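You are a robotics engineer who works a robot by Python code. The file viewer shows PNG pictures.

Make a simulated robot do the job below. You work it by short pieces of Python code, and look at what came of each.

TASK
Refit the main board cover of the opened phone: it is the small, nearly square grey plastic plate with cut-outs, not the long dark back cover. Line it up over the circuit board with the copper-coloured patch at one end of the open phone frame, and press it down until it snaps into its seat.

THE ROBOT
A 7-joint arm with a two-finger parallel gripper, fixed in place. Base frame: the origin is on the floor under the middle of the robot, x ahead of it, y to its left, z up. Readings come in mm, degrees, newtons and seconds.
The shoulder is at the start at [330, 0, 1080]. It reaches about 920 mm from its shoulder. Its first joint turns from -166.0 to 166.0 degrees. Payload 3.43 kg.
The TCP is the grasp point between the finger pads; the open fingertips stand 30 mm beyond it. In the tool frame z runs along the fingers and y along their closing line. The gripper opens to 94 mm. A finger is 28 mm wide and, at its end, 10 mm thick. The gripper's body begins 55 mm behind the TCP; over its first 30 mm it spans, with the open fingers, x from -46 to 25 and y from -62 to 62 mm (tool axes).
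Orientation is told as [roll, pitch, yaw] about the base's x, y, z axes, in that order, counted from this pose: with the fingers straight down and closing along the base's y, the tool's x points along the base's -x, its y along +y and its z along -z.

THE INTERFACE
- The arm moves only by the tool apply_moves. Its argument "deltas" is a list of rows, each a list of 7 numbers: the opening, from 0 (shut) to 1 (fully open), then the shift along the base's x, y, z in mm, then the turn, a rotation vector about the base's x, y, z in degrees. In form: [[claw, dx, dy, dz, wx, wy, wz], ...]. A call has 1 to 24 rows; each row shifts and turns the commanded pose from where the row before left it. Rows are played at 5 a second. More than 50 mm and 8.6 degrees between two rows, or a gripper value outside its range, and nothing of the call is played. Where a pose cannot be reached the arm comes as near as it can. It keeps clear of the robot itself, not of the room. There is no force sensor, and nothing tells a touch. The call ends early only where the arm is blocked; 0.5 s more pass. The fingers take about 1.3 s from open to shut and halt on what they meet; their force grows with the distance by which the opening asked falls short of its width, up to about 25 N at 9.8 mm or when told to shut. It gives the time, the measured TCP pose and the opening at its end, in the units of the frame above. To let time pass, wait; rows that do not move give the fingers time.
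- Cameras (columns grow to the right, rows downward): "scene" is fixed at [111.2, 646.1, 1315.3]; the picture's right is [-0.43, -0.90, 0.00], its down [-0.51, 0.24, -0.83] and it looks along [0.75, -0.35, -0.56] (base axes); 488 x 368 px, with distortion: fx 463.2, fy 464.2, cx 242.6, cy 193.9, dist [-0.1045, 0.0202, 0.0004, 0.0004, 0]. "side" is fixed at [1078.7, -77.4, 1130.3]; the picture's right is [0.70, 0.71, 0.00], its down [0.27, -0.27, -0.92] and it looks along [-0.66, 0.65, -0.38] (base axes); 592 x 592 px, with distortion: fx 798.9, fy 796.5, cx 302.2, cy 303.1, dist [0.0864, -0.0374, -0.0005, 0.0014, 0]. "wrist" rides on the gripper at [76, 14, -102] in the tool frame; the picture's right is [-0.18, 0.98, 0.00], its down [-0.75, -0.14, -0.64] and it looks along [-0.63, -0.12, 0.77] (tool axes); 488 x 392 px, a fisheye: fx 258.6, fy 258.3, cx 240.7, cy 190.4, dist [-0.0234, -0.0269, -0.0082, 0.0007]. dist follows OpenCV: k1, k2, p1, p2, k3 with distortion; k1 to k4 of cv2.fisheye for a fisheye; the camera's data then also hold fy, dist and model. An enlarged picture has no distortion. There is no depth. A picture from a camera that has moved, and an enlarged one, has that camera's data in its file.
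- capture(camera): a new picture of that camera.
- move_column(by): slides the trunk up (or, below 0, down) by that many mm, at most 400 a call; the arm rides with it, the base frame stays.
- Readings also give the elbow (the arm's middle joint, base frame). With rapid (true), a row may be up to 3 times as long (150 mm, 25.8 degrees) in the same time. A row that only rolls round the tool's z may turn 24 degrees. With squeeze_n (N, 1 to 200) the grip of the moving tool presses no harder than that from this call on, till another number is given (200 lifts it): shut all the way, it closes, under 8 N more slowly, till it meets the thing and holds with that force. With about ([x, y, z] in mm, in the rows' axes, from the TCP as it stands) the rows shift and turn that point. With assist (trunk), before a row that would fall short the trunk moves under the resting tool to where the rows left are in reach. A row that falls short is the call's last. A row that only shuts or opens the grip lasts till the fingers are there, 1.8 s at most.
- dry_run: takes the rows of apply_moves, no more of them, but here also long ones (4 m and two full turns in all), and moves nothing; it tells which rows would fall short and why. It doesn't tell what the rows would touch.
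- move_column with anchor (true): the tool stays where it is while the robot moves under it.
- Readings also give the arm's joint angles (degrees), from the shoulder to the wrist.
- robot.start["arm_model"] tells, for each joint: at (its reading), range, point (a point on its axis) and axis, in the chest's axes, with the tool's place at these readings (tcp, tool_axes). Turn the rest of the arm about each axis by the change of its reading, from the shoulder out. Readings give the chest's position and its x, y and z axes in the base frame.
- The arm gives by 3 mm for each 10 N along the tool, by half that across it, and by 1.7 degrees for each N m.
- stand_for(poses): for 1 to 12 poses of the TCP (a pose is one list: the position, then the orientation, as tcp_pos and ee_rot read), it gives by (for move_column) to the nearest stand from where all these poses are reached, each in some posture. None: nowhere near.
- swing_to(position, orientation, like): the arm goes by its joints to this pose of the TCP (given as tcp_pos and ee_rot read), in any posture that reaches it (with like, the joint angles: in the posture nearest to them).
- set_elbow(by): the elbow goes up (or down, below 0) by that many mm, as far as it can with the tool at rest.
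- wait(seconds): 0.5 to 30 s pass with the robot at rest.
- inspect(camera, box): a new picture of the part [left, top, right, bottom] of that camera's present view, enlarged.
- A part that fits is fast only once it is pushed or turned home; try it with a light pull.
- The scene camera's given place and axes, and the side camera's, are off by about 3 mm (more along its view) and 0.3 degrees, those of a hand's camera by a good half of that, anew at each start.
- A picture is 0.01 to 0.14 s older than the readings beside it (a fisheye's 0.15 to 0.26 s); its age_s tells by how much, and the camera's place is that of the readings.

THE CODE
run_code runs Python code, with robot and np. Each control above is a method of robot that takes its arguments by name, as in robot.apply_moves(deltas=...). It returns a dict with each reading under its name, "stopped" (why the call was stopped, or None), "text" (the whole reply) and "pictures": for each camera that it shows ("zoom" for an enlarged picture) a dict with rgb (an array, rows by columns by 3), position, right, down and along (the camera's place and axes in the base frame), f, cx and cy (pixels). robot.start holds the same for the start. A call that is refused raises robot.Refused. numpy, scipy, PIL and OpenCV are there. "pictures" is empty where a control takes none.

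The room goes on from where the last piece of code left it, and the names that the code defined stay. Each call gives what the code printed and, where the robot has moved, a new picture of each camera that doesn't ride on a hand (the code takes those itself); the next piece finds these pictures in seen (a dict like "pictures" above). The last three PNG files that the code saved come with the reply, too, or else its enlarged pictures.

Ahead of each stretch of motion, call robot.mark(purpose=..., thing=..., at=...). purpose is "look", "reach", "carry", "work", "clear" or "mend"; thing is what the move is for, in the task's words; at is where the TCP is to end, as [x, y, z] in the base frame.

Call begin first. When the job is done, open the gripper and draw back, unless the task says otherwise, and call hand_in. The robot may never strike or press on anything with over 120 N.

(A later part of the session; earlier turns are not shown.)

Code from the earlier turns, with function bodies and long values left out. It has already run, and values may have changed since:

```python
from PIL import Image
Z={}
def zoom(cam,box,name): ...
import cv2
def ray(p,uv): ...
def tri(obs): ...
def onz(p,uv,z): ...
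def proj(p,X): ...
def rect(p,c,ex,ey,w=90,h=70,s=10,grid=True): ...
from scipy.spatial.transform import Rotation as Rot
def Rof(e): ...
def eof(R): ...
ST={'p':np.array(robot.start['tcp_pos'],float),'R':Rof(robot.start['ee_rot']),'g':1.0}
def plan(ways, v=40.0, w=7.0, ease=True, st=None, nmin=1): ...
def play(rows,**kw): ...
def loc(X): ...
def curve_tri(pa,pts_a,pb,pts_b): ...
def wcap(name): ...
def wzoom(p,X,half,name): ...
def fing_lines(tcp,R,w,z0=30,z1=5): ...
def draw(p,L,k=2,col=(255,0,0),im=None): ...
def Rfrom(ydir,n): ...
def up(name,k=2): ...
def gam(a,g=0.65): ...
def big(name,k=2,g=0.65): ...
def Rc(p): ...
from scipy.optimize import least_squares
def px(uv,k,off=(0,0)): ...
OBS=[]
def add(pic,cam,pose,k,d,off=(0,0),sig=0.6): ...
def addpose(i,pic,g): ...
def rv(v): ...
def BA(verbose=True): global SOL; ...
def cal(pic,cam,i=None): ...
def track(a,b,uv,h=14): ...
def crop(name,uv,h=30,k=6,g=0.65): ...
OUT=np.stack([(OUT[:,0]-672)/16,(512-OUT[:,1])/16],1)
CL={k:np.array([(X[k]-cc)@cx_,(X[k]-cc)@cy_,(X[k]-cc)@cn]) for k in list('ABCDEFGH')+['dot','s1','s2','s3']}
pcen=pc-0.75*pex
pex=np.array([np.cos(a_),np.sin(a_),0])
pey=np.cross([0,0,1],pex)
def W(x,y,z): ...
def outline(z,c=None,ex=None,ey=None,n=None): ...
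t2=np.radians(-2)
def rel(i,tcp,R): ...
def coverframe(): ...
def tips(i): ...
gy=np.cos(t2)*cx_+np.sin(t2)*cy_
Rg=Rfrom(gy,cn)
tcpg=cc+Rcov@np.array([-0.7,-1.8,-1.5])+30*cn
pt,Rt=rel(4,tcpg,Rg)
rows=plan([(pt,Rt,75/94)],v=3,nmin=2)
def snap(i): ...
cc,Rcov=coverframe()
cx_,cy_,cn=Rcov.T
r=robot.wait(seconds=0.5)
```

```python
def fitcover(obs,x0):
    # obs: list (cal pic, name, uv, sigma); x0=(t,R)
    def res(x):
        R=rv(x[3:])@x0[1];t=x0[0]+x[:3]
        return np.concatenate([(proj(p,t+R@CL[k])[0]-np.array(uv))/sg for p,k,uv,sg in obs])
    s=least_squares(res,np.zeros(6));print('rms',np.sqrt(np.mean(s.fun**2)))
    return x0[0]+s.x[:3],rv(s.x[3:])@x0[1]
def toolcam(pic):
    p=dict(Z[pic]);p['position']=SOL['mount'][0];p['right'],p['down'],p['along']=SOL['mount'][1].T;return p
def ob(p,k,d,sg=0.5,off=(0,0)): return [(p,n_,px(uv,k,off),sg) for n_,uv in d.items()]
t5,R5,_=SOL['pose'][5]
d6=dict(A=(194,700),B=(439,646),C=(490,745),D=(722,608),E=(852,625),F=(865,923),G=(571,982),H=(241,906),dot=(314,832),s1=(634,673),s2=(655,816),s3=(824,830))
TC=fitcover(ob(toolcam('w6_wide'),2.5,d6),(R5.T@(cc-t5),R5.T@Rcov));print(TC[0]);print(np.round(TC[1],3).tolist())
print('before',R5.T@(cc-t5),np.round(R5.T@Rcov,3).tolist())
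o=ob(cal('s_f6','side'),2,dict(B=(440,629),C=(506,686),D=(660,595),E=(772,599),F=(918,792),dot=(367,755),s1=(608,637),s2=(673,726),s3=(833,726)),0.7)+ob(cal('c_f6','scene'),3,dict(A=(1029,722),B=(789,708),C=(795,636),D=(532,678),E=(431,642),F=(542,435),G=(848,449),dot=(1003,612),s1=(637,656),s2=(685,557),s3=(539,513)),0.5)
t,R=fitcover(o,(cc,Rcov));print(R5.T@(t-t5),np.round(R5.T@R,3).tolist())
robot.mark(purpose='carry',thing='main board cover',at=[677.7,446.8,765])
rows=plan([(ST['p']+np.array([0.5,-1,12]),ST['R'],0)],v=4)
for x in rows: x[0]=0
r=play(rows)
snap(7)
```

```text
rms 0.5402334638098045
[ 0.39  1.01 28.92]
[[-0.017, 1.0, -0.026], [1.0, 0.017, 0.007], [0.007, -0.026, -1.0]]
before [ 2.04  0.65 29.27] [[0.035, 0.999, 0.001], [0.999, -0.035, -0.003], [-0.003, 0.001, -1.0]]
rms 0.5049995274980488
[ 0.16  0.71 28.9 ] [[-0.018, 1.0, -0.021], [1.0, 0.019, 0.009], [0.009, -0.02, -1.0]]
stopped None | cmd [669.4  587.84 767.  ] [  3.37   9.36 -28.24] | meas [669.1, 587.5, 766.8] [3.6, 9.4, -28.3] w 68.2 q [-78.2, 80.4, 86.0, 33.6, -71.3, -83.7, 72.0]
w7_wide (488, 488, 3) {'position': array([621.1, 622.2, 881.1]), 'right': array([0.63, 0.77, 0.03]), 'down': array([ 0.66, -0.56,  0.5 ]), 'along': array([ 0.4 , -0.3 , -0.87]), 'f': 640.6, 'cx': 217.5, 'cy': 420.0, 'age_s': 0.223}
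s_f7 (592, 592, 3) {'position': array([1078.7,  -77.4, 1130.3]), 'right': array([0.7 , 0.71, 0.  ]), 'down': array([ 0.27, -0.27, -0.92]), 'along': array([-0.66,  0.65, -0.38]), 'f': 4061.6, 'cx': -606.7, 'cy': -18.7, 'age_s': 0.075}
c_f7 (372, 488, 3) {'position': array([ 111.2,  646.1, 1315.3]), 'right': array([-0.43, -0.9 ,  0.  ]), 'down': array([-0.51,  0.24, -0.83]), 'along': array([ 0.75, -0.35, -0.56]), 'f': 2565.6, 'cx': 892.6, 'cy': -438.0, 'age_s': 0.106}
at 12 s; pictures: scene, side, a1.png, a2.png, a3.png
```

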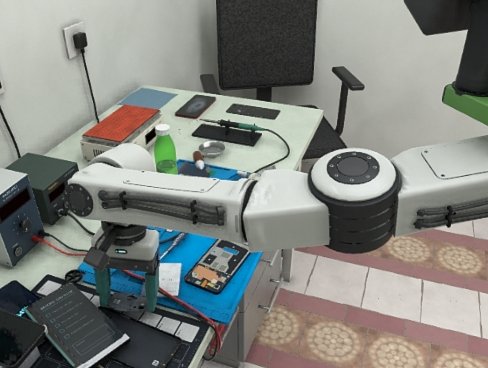

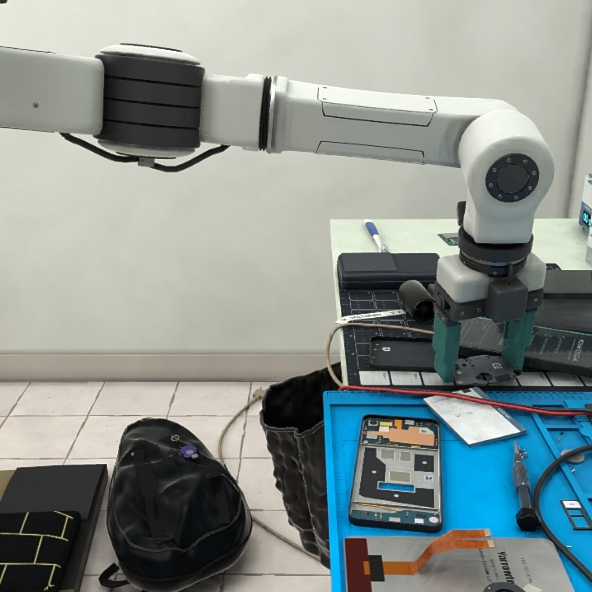

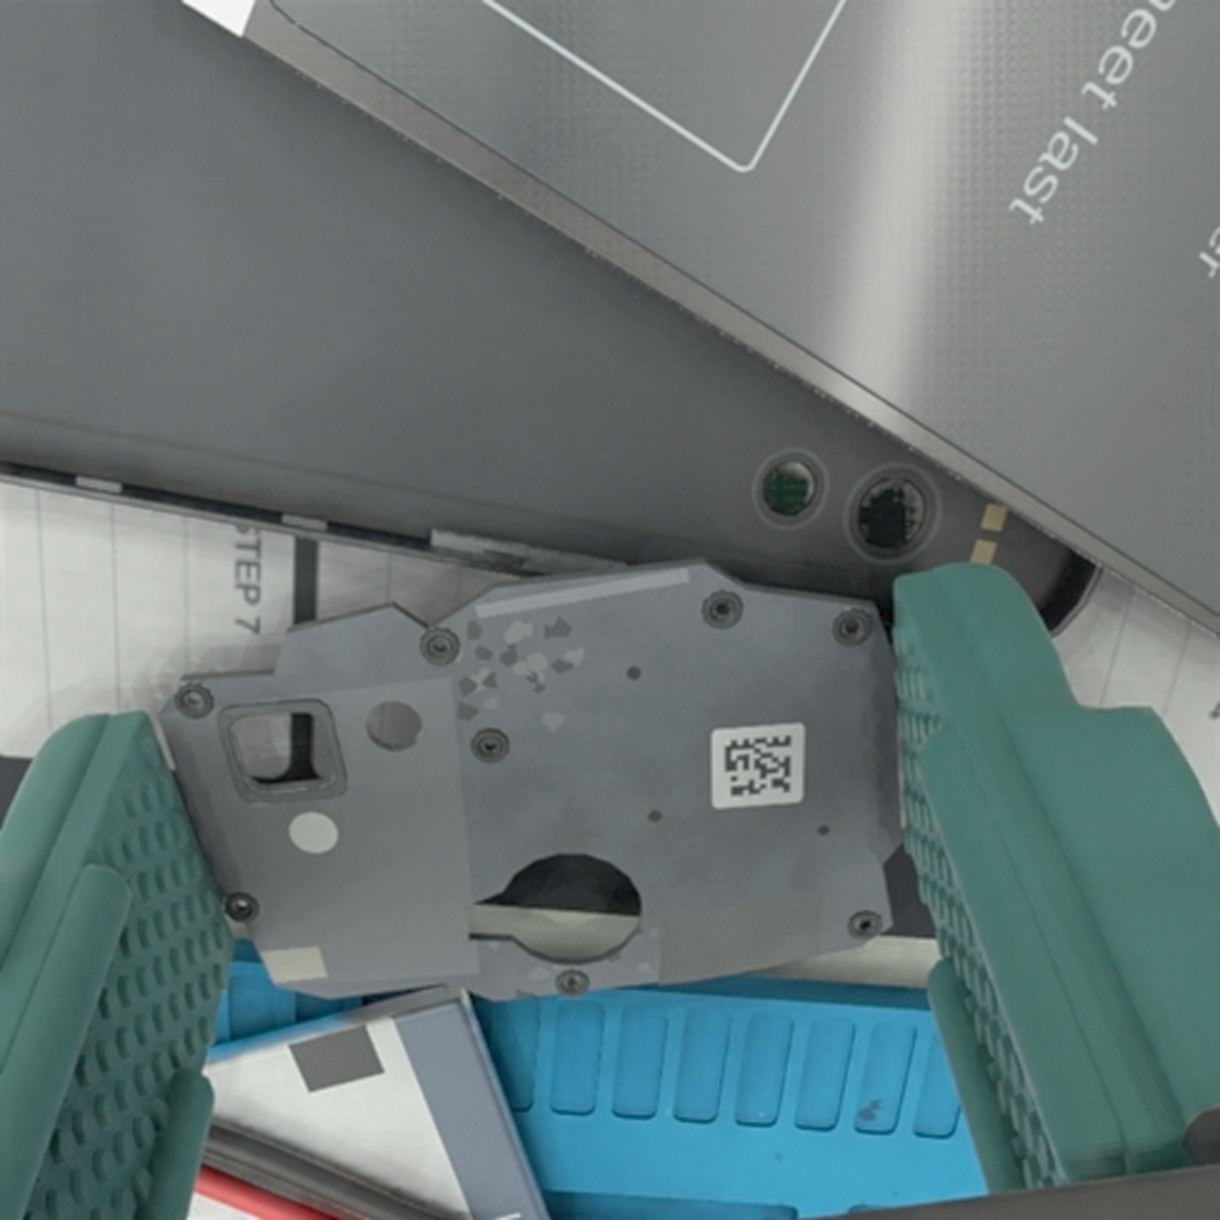

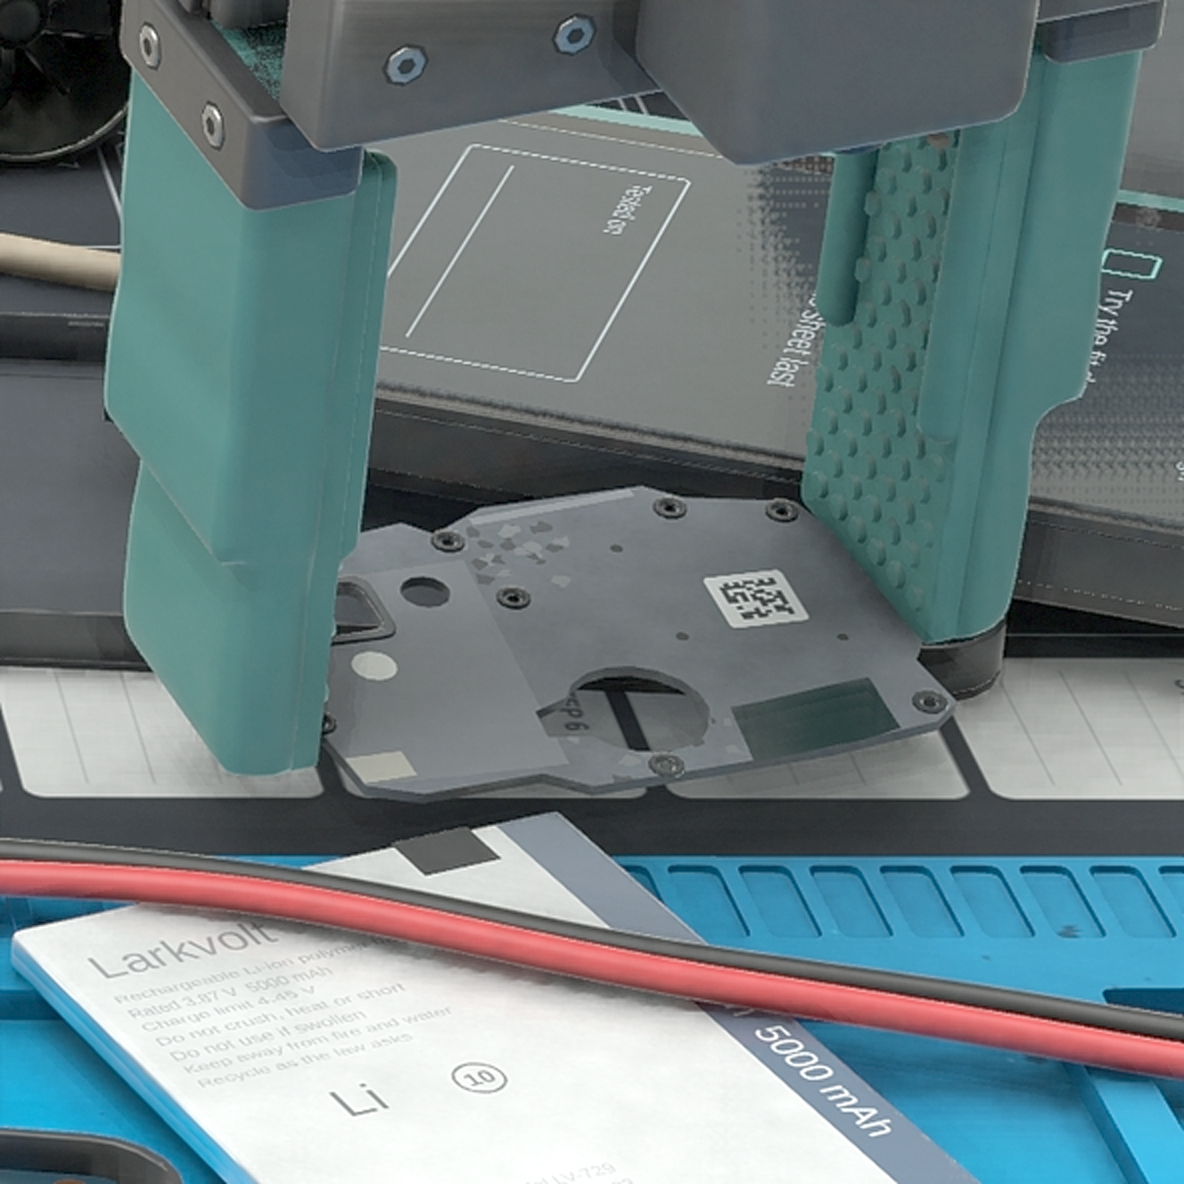

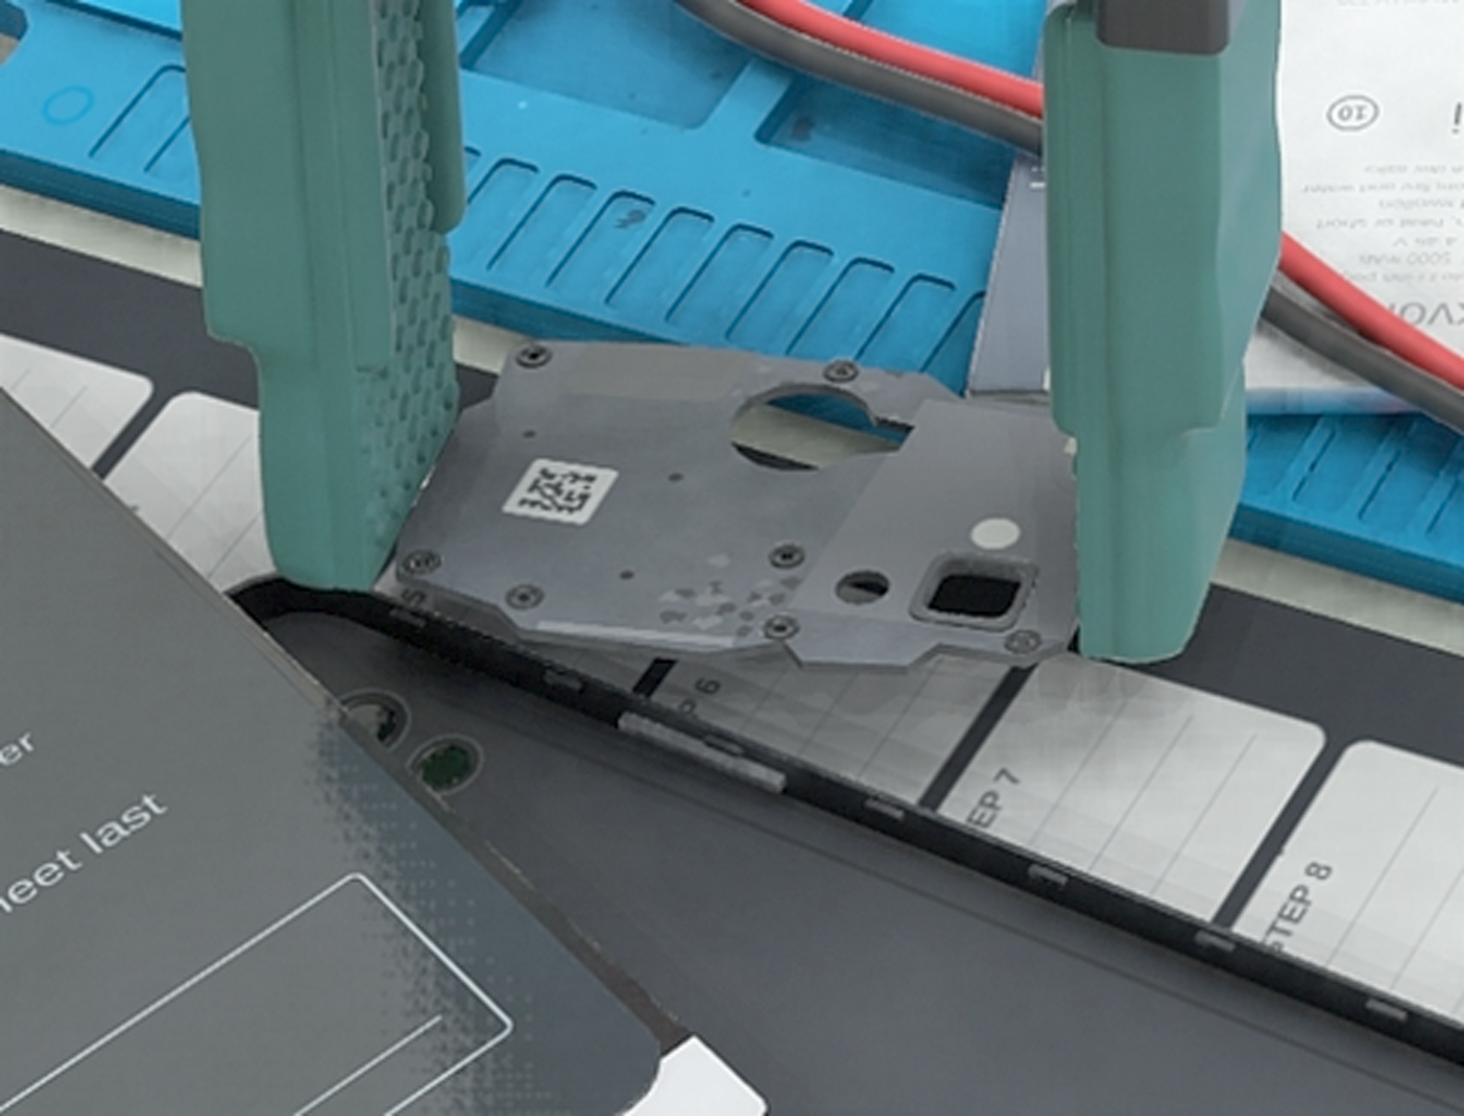

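```python
zoom('wrist',[183,130,245,192],'w7_L');zoom('wrist',[232,125,300,193],'w7_R')
TCt,TCR=TC
a=rect(toolcam('w7_L'),TCt+TCR@np.array([-22,4,0.2]),TCR[:,0],TCR[:,1],w=26,h=26,s=28,grid=False)
b=rect(toolcam('w7_R'),TCt+TCR@np.array([22,3,0]),TCR[:,0],TCR[:,1],w=26,h=26,s=28,grid=False)
def ang(im,box):
    g=cv2.GaussianBlur(cv2.cvtColor(im,cv2.COLOR_RGB2GRAY).astype(np.float32),(0,0),3)
    gx=cv2.Scharr(g,cv2.CV_32F,1,0);gy=-cv2.Scharr(g,cv2.CV_32F,0,1);l,t,r_,b_=box
    z=(gx+1j*gy)[t:b_,l:r_];return np.degrees(np.angle(np.sum(z**4/np.abs(z+1e-6)**2)))/4
print(ang(a,(130,110,490,470)),ang(b,(160,360,460,670)))
st=lambda im:np.clip((im.astype(float)-np.percentile(im,2))*255/(np.percentile(im,90)*1.3-np.percentile(im,2)),0,255).astype(np.uint8)
Image.fromarray(np.hstack([st(a),st(b)])).save('a1.png')
X=SOL['X']
for dg in (0,1,2,3,4,5):
    c_,s_=np.cos(np.radians(dg)),np.sin(np.radians(dg));O=OUT@np.array([[c_,s_],[-s_,c_]]);print(dg,O.max(0)-O.min(0),(O.max(0)+O.min(0))/2)
ims=[]
for dg in (0,3.5):
    c_,s_=np.cos(np.radians(dg)),np.sin(np.radians(dg));M=np.array([[c_,s_],[-s_,c_]]);O=OUT@M;m=(O.max(0)+O.min(0))/2
    im=gam(rect(cal('w1_board','wrist',1),pcen,pex,pey,w=84,h=58,s=14),0.6)
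    f=lambda P:np.round(np.stack([588+14*P[:,0],406-14*P[:,1]],1)).astype(np.int32)
    cv2.polylines(im,[f(O-m)],True,(255,0,0),2)
    for k in 'ABCDEFGH': cv2.circle(im,tuple(map(int,f(CL[k][None,:2]@M-m)[0])),22,(255,0,0),2)
    cv2.polylines(im,[f(np.array([(-28.3,11.3),(-19.5,10.8),(-19.9,2.3),(-28.8,2.8)])@M-m)],True,(255,0,0),2)
    ims.append(im)
Image.fromarray(np.vstack(ims)).save('a2.png')
```

```text
w7_L (488, 488, 3) {'position': array([621.1, 622.2, 881.1]), 'right': array([0.63, 0.77, 0.03]), 'down': array([ 0.66, -0.56,  0.5 ]), 'along': array([ 0.4 , -0.3 , -0.87]), 'f': 1820.5, 'cx': 439.5, 'cy': 459.0, 'age_s': 0.223}
w7_R (488, 488, 3) {'position': array([621.1, 622.2, 881.1]), 'right': array([0.63, 0.77, 0.03]), 'down': array([ 0.66, -0.56,  0.5 ]), 'along': array([ 0.4 , -0.3 , -0.87]), 'f': 1777.8, 'cx': 61.3, 'cy': 469.7, 'age_s': 0.223}
-8.76312 -4.9608784
0 [68.62 47.  ] [-0.81 -3.94]
1 [68.69 46.8 ] [-0.61 -3.86]
2 [68.89 46.58] [-0.48 -3.79]
3 [69.3 46.5] [-0.47 -3.63]
4 [69.7 46.9] [-0.46 -3.56]
5 [70.07 47.31] [-0.45 -3.49]
at 12 s; pictures: w7_R.png, a1.png, a2.png
```

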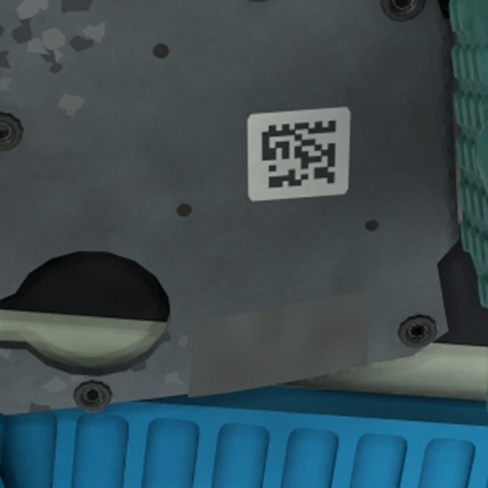

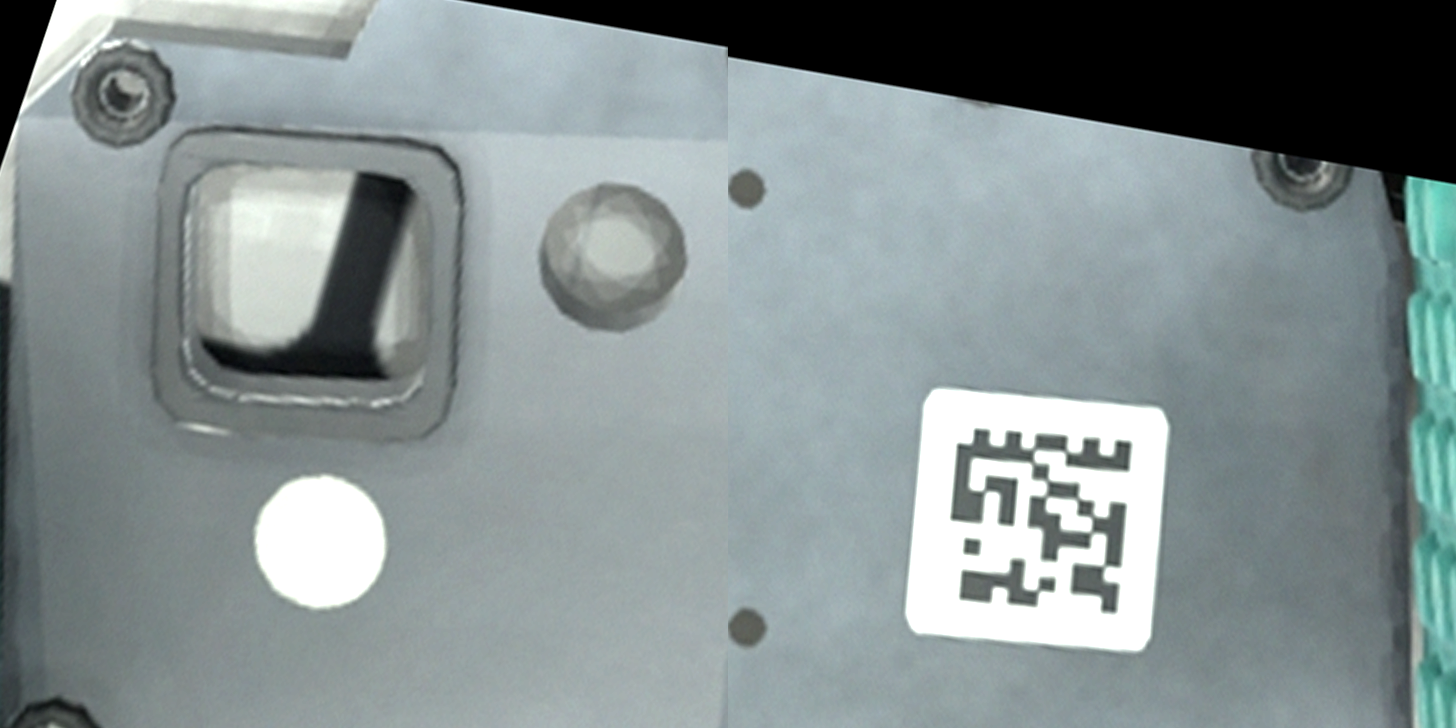

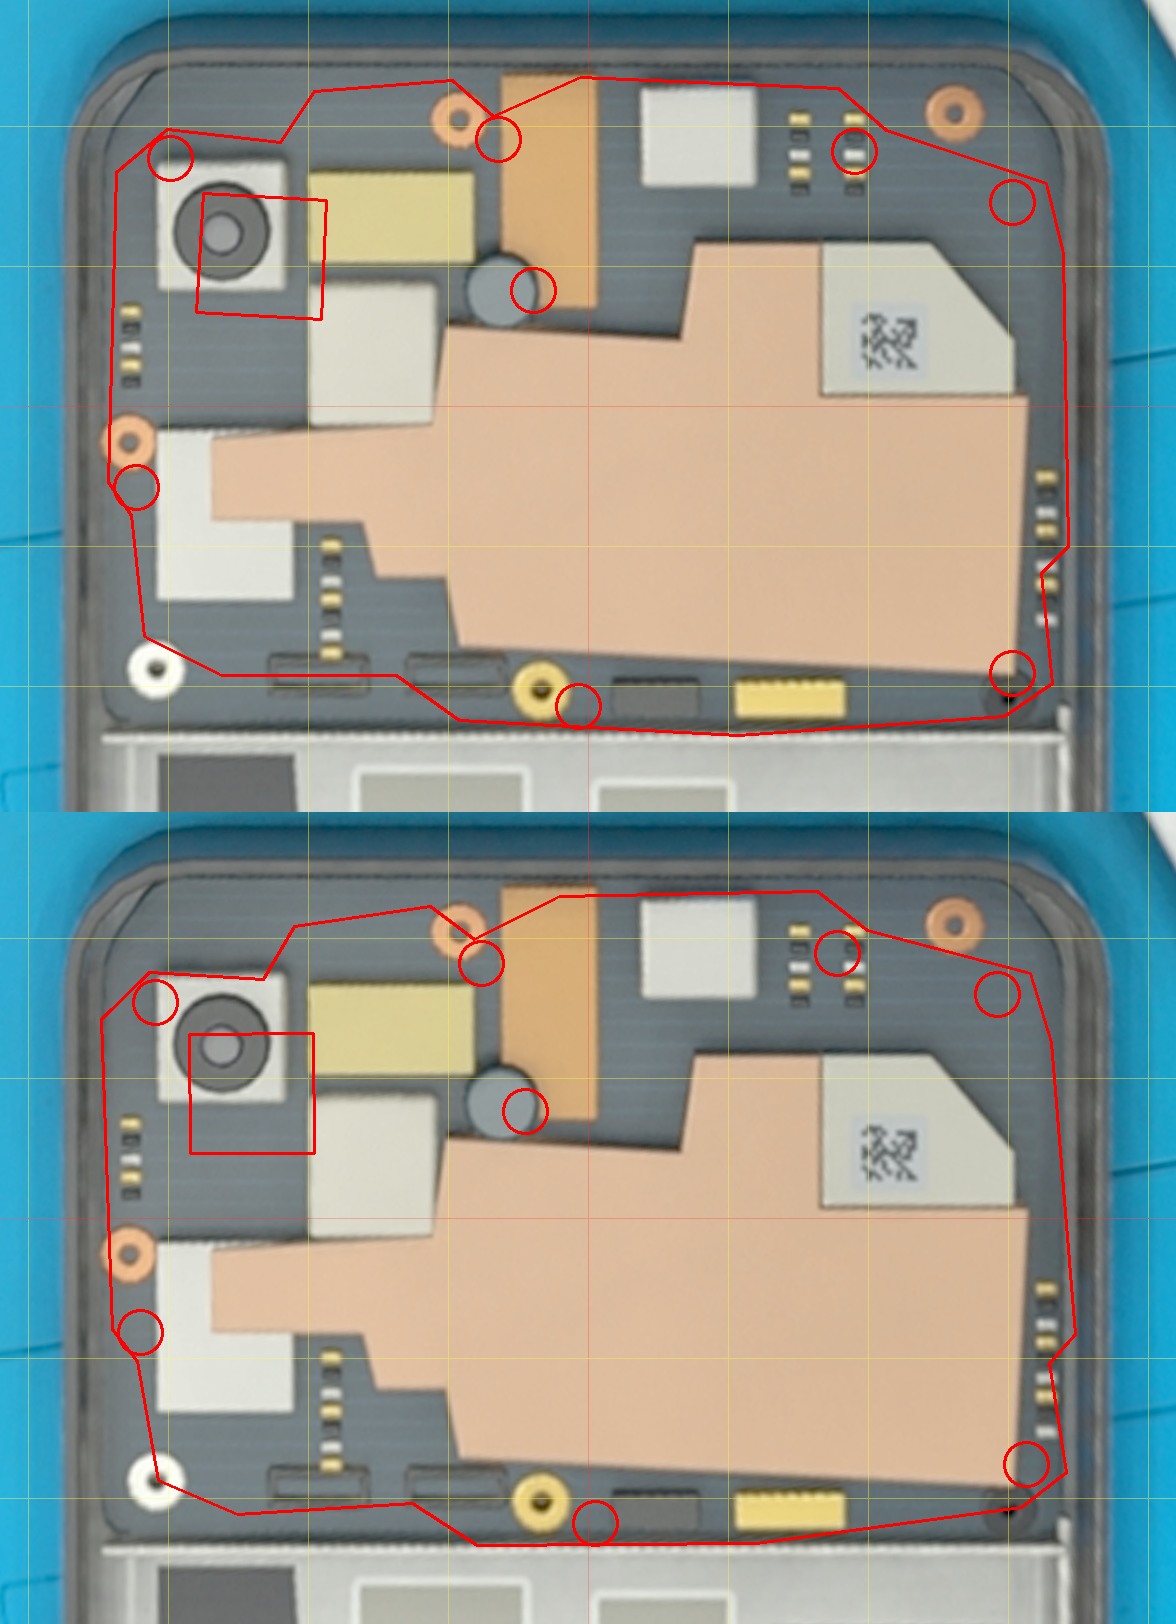

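```python
from scipy.ndimage import map_coordinates,gaussian_filter1d
def polar(p,cl,r0,r1,z=0):
    T=np.radians(np.arange(0,360,1.));Rr=np.linspace(r0,r1,60)
    Pp=TCt+(np.stack([cl[0]+Rr[None]*np.cos(T)[:,None],cl[1]+Rr[None]*np.sin(T)[:,None],np.full((360,60),z)],-1))@TCR.T
    uv=proj(p,Pp.reshape(-1,3));g=cv2.cvtColor(p['rgb'],cv2.COLOR_RGB2GRAY).astype(float)
    I=map_coordinates(g,[uv[:,1],uv[:,0]],order=3).reshape(360,60)
    D=gaussian_filter1d(I,2,axis=1,order=1)**2
    j=gaussian_filter1d(D,6,axis=0,mode='wrap').argmax(1)
    Wt=D*np.exp(-0.5*((np.arange(60)[None]-j[:,None])/8)**2)
    rr=(Wt*Rr).sum(1)/Wt.sum(1);F=np.fft.rfft(rr)/180
    top=sorted(range(8,30),key=lambda k:-abs(F[k]))[:3]
    return [(k,round(abs(F[k]),3),round((-np.degrees(np.angle(F[k]))/k+180/k)%(360/k)-180/k,2)) for k in top]
for rep in range(2):
    zoom('wrist',[183,130,245,192],'w7_L');zoom('wrist',[245,122,307,184],'w7_R2');zoom('wrist',[215,125,277,187],'w7_M')
    print('dot',polar(toolcam('w7_L'),CL['dot'],1.9,2.9))
    print('hole',polar(toolcam('w7_L'),(-13.2,7.75),2.1,3.1))
    for k,nm in [('A','w7_L'),('H','w7_L'),('B','w7_M'),('C','w7_M'),('D','w7_R2'),('E','w7_R2'),('F','w7_R2')]: print(k,polar(toolcam(nm),CL[k],1.55,2.2,0.05))
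    break
ims=[st(rect(toolcam(nm),TCt+TCR@CL[k],TCR[:,0],TCR[:,1],w=6,h=6,s=60,grid=False)) for k,nm in [('dot','w7_L'),('B','w7_M'),('C','w7_M'),('D','w7_R2')]]
Image.fromarray(np.hstack(ims)).save('a1.png')
```

```text
w7_L (488, 488, 3) {'position': array([621.1, 622.2, 881.1]), 'right': array([0.63, 0.77, 0.03]), 'down': array([ 0.66, -0.56,  0.5 ]), 'along': array([ 0.4 , -0.3 , -0.87]), 'f': 1820.5, 'cx': 439.5, 'cy': 459.0, 'age_s': 0.223}
w7_R2 (488, 488, 3) {'position': array([621.1, 622.2, 881.1]), 'right': array([0.63, 0.77, 0.03]), 'down': array([ 0.66, -0.56,  0.5 ]), 'along': array([ 0.4 , -0.3 , -0.87]), 'f': 1820.5, 'cx': -16.8, 'cy': 520.0, 'age_s': 0.223}
w7_M (488, 488, 3) {'position': array([621.1, 622.2, 881.1]), 'right': array([0.63, 0.77, 0.03]), 'down': array([ 0.66, -0.56,  0.5 ]), 'along': array([ 0.4 , -0.3 , -0.87]), 'f': 1820.5, 'cx': 204.8, 'cy': 493.7, 'age_s': 0.223}
dot [(10, np.float64(0.011), np.float64(12.3)), (8, np.float64(0.008), np.float64(-14.13)), (9, np.float64(0.006), np.float64(-5.13))]
hole [(14, np.float64(0.024), np.float64(-4.5)), (8, np.float64(0.017), np.float64(-12.03)), (9, np.float64(0.015), np.float64(-13.76))]
A [(13, np.float64(0.016), np.float64(-8.51)), (11, np.float64(0.014), np.float64(-11.13)), (12, np.float64(0.014), np.float64(-9.07))]
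H [(11, np.float64(0.018), np.float64(-9.59)), (10, np.float64(0.011), np.float64(-17.32)), (13, np.float64(0.009), np.float64(-9.02))]
B [(12, np.float64(0.023), np.float64(-4.93)), (11, np.float64(0.022), np.float64(-12.0)), (10, np.float64(0.011), np.float64(9.97))]
C [(11, np.float64(0.021), np.float64(-11.54)), (12, np.float64(0.018), np.float64(-5.82)), (10, np.float64(0.011), np.float64(10.45))]
code28:11: RuntimeWarning: invalid value encountered in divide
  rr=(Wt*Rr).sum(1)/Wt.sum(1);F=np.fft.rfft(rr)/180
D [(8, np.float64(nan), np.float64(nan)), (9, np.float64(nan), np.float64(nan)), (10, np.float64(nan), np.float64(nan))]
E [(11, np.float64(0.021), np.float64(-14.99)), (12, np.float64(0.014), np.float64(-4.99)), (10, np.float64(0.009), np.float64(10.18))]
F [(13, np.float64(0.018), np.float64(-6.3)), (12, np.float64(0.018), np.float64(2.74)), (14, np.float64(0.016), np.float64(-11.93))]
at 12 s; pictures: w7_R2.png, w7_M.png, a1.png
```

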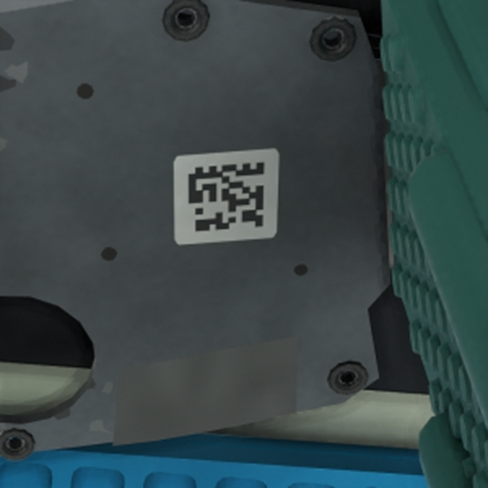

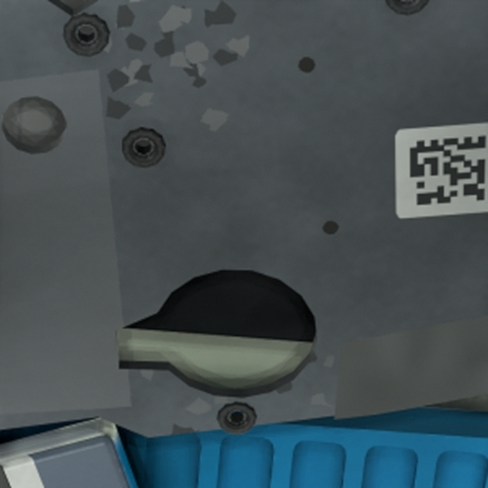

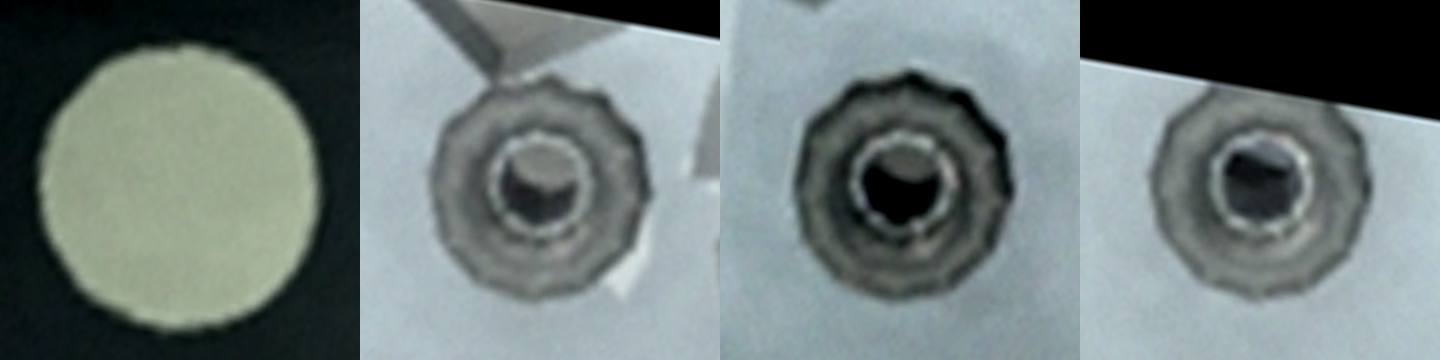

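```python
TCt=np.array([0.35,0.95,28.9]);TCR=Rot.from_matrix([TC[1],R5.T@R]).mean().as_matrix()
DG=4.0
def seatpose(ztop,dx=0.0,dy=-0.3):
    Rw=np.stack([pex,pey,[0,0,1]],1)@rv([0,0,DG])
    o=pcen+(0.46+dx)*pex+(3.56+dy)*pey;o[2]=ztop
    Rt=Rw@TCR.T;return o-Rt@TCt,Rt
th_,Rh=seatpose(731.3+6);print(th_,eof(Rh))
ph_=th_+np.array([1.05,-0.5,0])
Rm=lambda f:Rot.from_rotvec(f*Rot.from_matrix(Rh@ST['R'].T).as_rotvec()).as_matrix()@ST['R']
ways=[(np.array([671,570,784.]),Rm(0.12),0),(np.array([674,515,792.]),Rm(0.55),0),(np.array([ph_[0],ph_[1]+10,783.]),Rm(0.95),0),(ph_,Rh,0)]
rows=plan(ways,v=20,w=4)
for x in rows: x[0]=0
print(len(rows),robot.dry_run(deltas=rows)['text'])
robot.mark(purpose='carry',thing='main board cover',at=list(map(float,seatpose(731.3)[0])))
r=play(rows)
r=robot.wait(seconds=0.5);ST['r']=r;print(r['text'])
def snap2(i):
    p=wcap(f'w{i}')
    q=zoom('wrist',[175,110,315,222],f'w{i}_wide');q['tcp']=p['tcp']
    zoom('side',[345,385,465,475],f's_f{i}');zoom('scene',[172,235,256,300],f'c_f{i}')
    Image.fromarray(big(f'w{i}_wide',2.5)).save('a1.png');Image.fromarray(big(f's_f{i}',2)).save('a2.png');Image.fromarray(big(f'c_f{i}',3)).save('a3.png')
snap2(8)
```

```text
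[675.01 449.08 766.19] [  0.45  -1.32 -47.93]
11 every row is in reach
stopped None | cmd [676.06 448.58 766.19] [  0.45  -1.32 -47.93] | meas [675.4, 448.6, 766.0] [0.7, -1.4, -48.1] w 68.2 q [-92.4, 74.6, 85.5, 72.0, -75.1, -88.4, 69.0]
t: 15.5
tcp_pos: [675.1, 447.7, 766.0]
ee_rot: [0.4, -1.2, -47.9]
gripper_width: 68.2
joint angles: [-92.2, 74.7, 85.5, 71.8, -75.1, -88.5, 68.9]
elbow: [354.3, 359.4, 984.2]
trunk travel left (down, up): [-275.0, 335.0]
chest position: [330.4, -0.2, 1080.1]
chest axes: [[1.0, 0.0, -0.0001], [0.0, 1.0, -0.0002], [0.0001, 0.0002, 1.0]]
w8_wide (488, 488, 3) {'position': array([633.5, 515.9, 866.7]), 'right': array([0.85, 0.52, 0.01]), 'down': array([ 0.39, -0.65,  0.66]), 'along': array([ 0.35, -0.56, -0.75]), 'f': 844.4, 'cx': 227.9, 'cy': 331.0, 'age_s': 0.252}
s_f8 (592, 592, 3) {'position': array([1078.7,  -77.4, 1130.3]), 'right': array([0.7 , 0.71, 0.  ]), 'down': array([ 0.27, -0.27, -0.92]), 'along': array([-0.66,  0.65, -0.38]), 'f': 3961.0, 'cx': -211.2, 'cy': -332.5, 'age_s': 0.104}
c_f8 (372, 488, 3) {'position': array([ 111.2,  646.1, 1315.3]), 'right': array([-0.43, -0.9 ,  0.  ]), 'down': array([-0.51,  0.24, -0.83]), 'along': array([ 0.75, -0.35, -0.56]), 'f': 2629.8, 'cx': 407.6, 'cy': -233.3, 'age_s': 0.102}
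at 15 s; pictures: scene, side, a1.png, a2.png, a3.png
```

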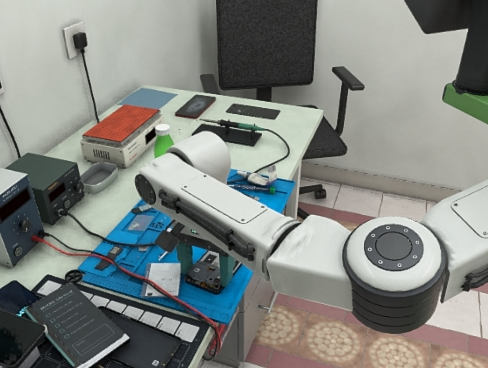

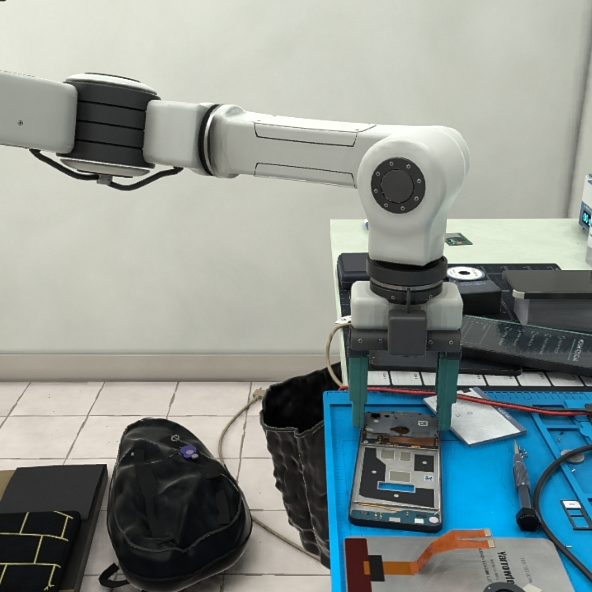

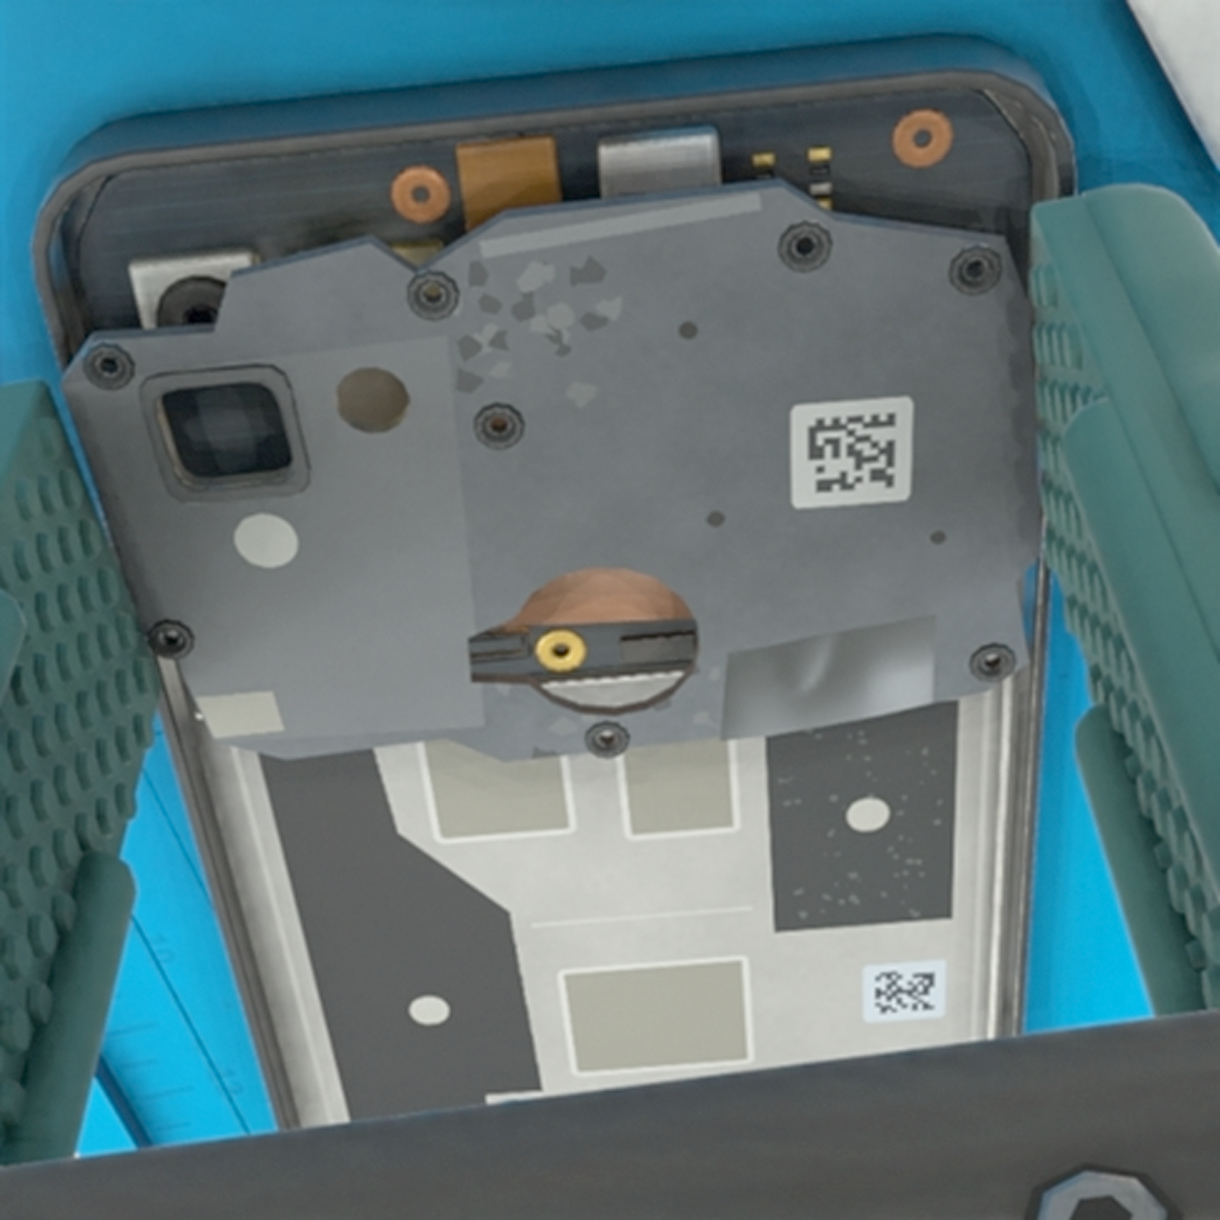

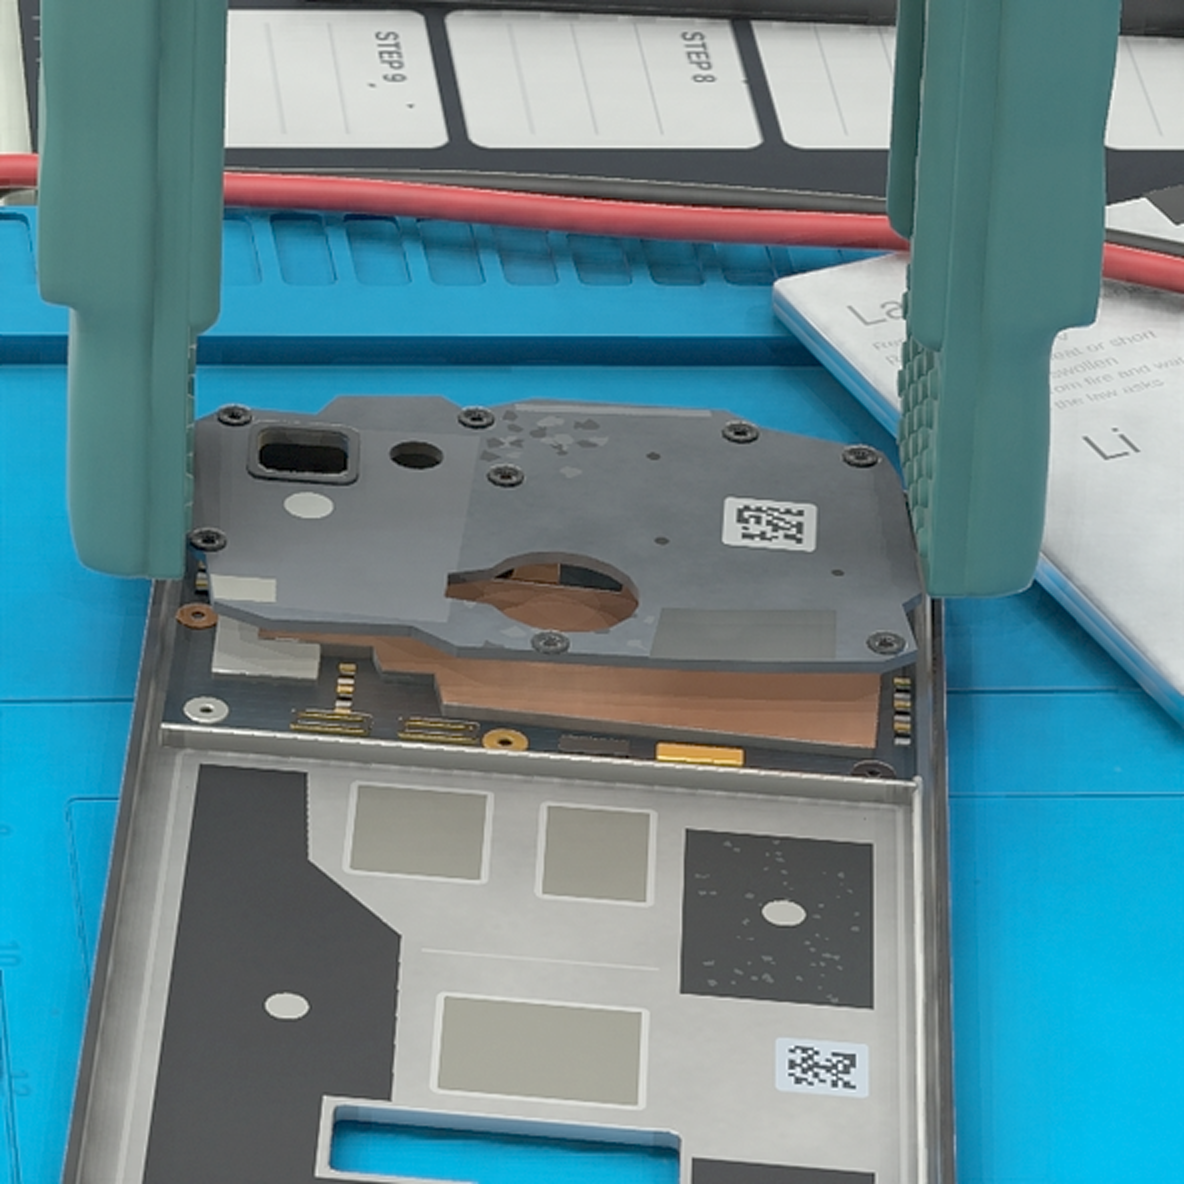

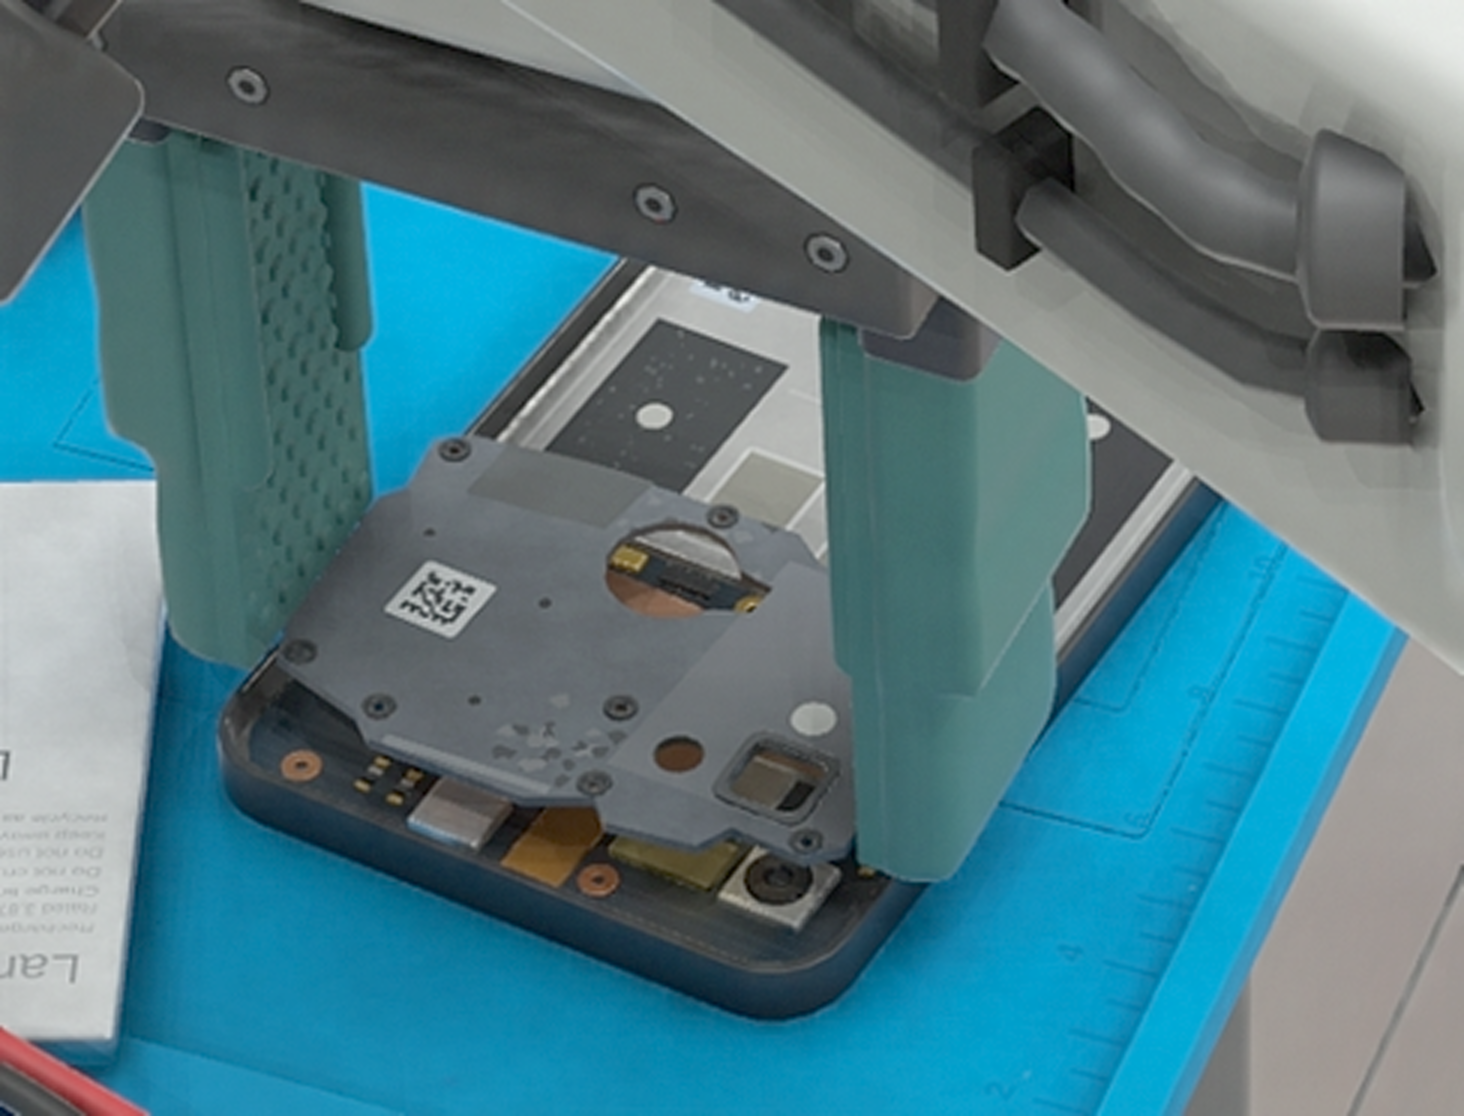

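```python
PH0={'o1':(658.92,456.46,726.49),'o2':(687.35,478.47,726.41),'y':(688.54,427.14,726.43),'w':(665.45,411.42,726.45),'o3':(653.93,423.34,726.4),'d1':(700.87,381.98,724.96),'d2':(722.87,424.74,725.08)}
Rp0=np.stack([pex,pey,[0,0,1]],1);pcen0=np.array([677.69,446.76,729.4])
PL={k:Rp0.T@(np.array(v)-pcen0) for k,v in PH0.items()}   # phone frame: origin at pocket centre, rim top
def sfx(d,s): return {k+'_'+s:v for k,v in d.items()}
add('w8_wide','wrist',8,2.5,dict(o1=(420,194),o2=(922,138),y=(560,650),d2=(868,815),d1=(429,1010)),sig=0.5)
add('s_f8','side',None,2,dict(o3=(197,615),w=(205,709),y=(505,741),d2=(783,912),d1=(286,1005)))
add('c_f8','scene',None,3,dict(o2=(300,765),o1=(599,880),d2=(654,416)))
add('w8_wide','wrist',8,2.5,sfx(dict(A=(109,366),B=(433,294),C=(499,425),D=(804,246),E=(975,270),F=(992,661),G=(607,738),H=(171,638),dot=(266,540),s1=(688,330),s2=(715,519),s3=(938,537)),'8'),sig=0.5)
add('s_f8','side',None,2,sfx(dict(A=(234,415),B=(476,417),C=(506,475),D=(740,432),E=(861,456),F=(885,643),G=(550,643),H=(207,539),dot=(308,505),s1=(654,456),s2=(661,541),s3=(837,573)),'8'))
add('c_f8','scene',None,3,sfx(dict(A=(807,842),B=(594,783),C=(620,707),D=(379,706),E=(299,651),F=(454,449),G=(723,516),dot=(814,719),s1=(475,700),s2=(545,603),s3=(430,532)),'8'))
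addpose(8,'w8',69.4)
s=BA()
def rigid(L,suffix=''):
    X=SOL['X'];ks=[k for k in L if k+suffix in X];A=np.array([L[k] for k in ks]);B=np.array([X[k+suffix] for k in ks])
    R=Rot.align_vectors(B-B.mean(0),A-A.mean(0))[0].as_matrix();t=B.mean(0)-R@A.mean(0)
    print('rigid rms',np.sqrt(np.mean((A@R.T+t-B)**2)));return t,R
tp,Rp=rigid(PL);print(tp,Rot.from_matrix(Rp).as_euler('xyz',degrees=True))
def report(t,R):
    Rl=Rp.T@R;tl=Rp.T@(t-tp);O=np.c_[OUT,np.zeros(len(OUT))]@Rl.T+tl
    print('angles',Rot.from_matrix(Rl).as_euler('xyz',degrees=True),'min',O.min(0),'max',O.max(0),'mid',(O.min(0)+O.max(0))/2)
t8,R8=rigid(CL,'_8');report(t8,R8)
T,RT,_=SOL['pose'][8];print('in tool',RT.T@(t8-T),np.round(RT.T@R8,3).tolist())
for sx in (1,-1):
    for sy in (-1,1): print(sx,sy,Rp.T@(T+RT@np.array([sx*13.6,sy*34.7,30])-tp))
```

```text
cost 49.492309880625186 350
scene [-0.18 -0.82  0.09 -0.07 -0.05 -0.05] side [-0.97  0.4  -1.25  0.02 -0.03  0.03] mount [ 1.28  0.97 -3.69 -0.06  0.04 -0.05] a,tz 13.642603944748275 30.01665751781068
pose 1 [667.05 458.73 811.56] [  0.02   0.19 -32.21] 84.04 d [-0.91 -0.36 -0.11  0.02  0.02  0.04 -1.46]
pose 2 [671.99 585.01 793.76] [  4.23   9.3  -26.4 ] 84.4 d [ 0.48 -0.51  0.34  0.02 -0.01  0.01  0.4 ]
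pose 3 [671.97 584.63 794.11] [  4.17   9.4  -26.44] 80.31 d [ 0.41 -0.05 -0.   -0.   -0.    0.06  0.31]
pose 4 [668.44 589.02 759.25] [  4.01   9.38 -28.18] 76.52 d [-1.2  -0.63  0.46  0.    0.03 -0.09  0.32]
pose 5 [668.19 588.82 756.03] [  3.56   9.48 -28.22] 76.34 d [ 0.96 -1.18  0.06 -0.03 -0.04  0.07  0.04]
pose 8 [675.38 448.48 766.45] [  0.37  -1.28 -48.06] 69.4 d [-0.57 -0.32  0.11 -0.01  0.02 -0.03 -0.  ]
[('s_board', 'lens', [1.9, 0.2]), ('s_fing', 'f-+', [3.1, 1.4]), ('c_fing', 'f-+', [-0.4, 6.7]), ('c_f2', 'f-+', [-0.7, 1.6])]
rigid rms 0.030624855850677823
[677.71 446.96 729.12] [ 0.01 -0.06 37.02]
rigid rms 0.04215212535575243
angles [0.1  0.01 3.9 ] min [-34.99 -24.6    8.28] max [34.67 22.27  8.37] mid [-0.16 -1.16  8.33]
in tool [ 0.32  1.01 29.  ] [[-0.018, 1.0, -0.024], [1.0, 0.018, 0.005], [0.006, -0.024, -1.0]]
1 -1 [-36.41  12.54   6.84]
1 1 [32.73 18.49  7.21]
-1 -1 [-34.08 -14.56   7.46]
-1 1 [35.06 -8.6   7.83]
at 15 s; pictures: none, as the robot has not moved
```

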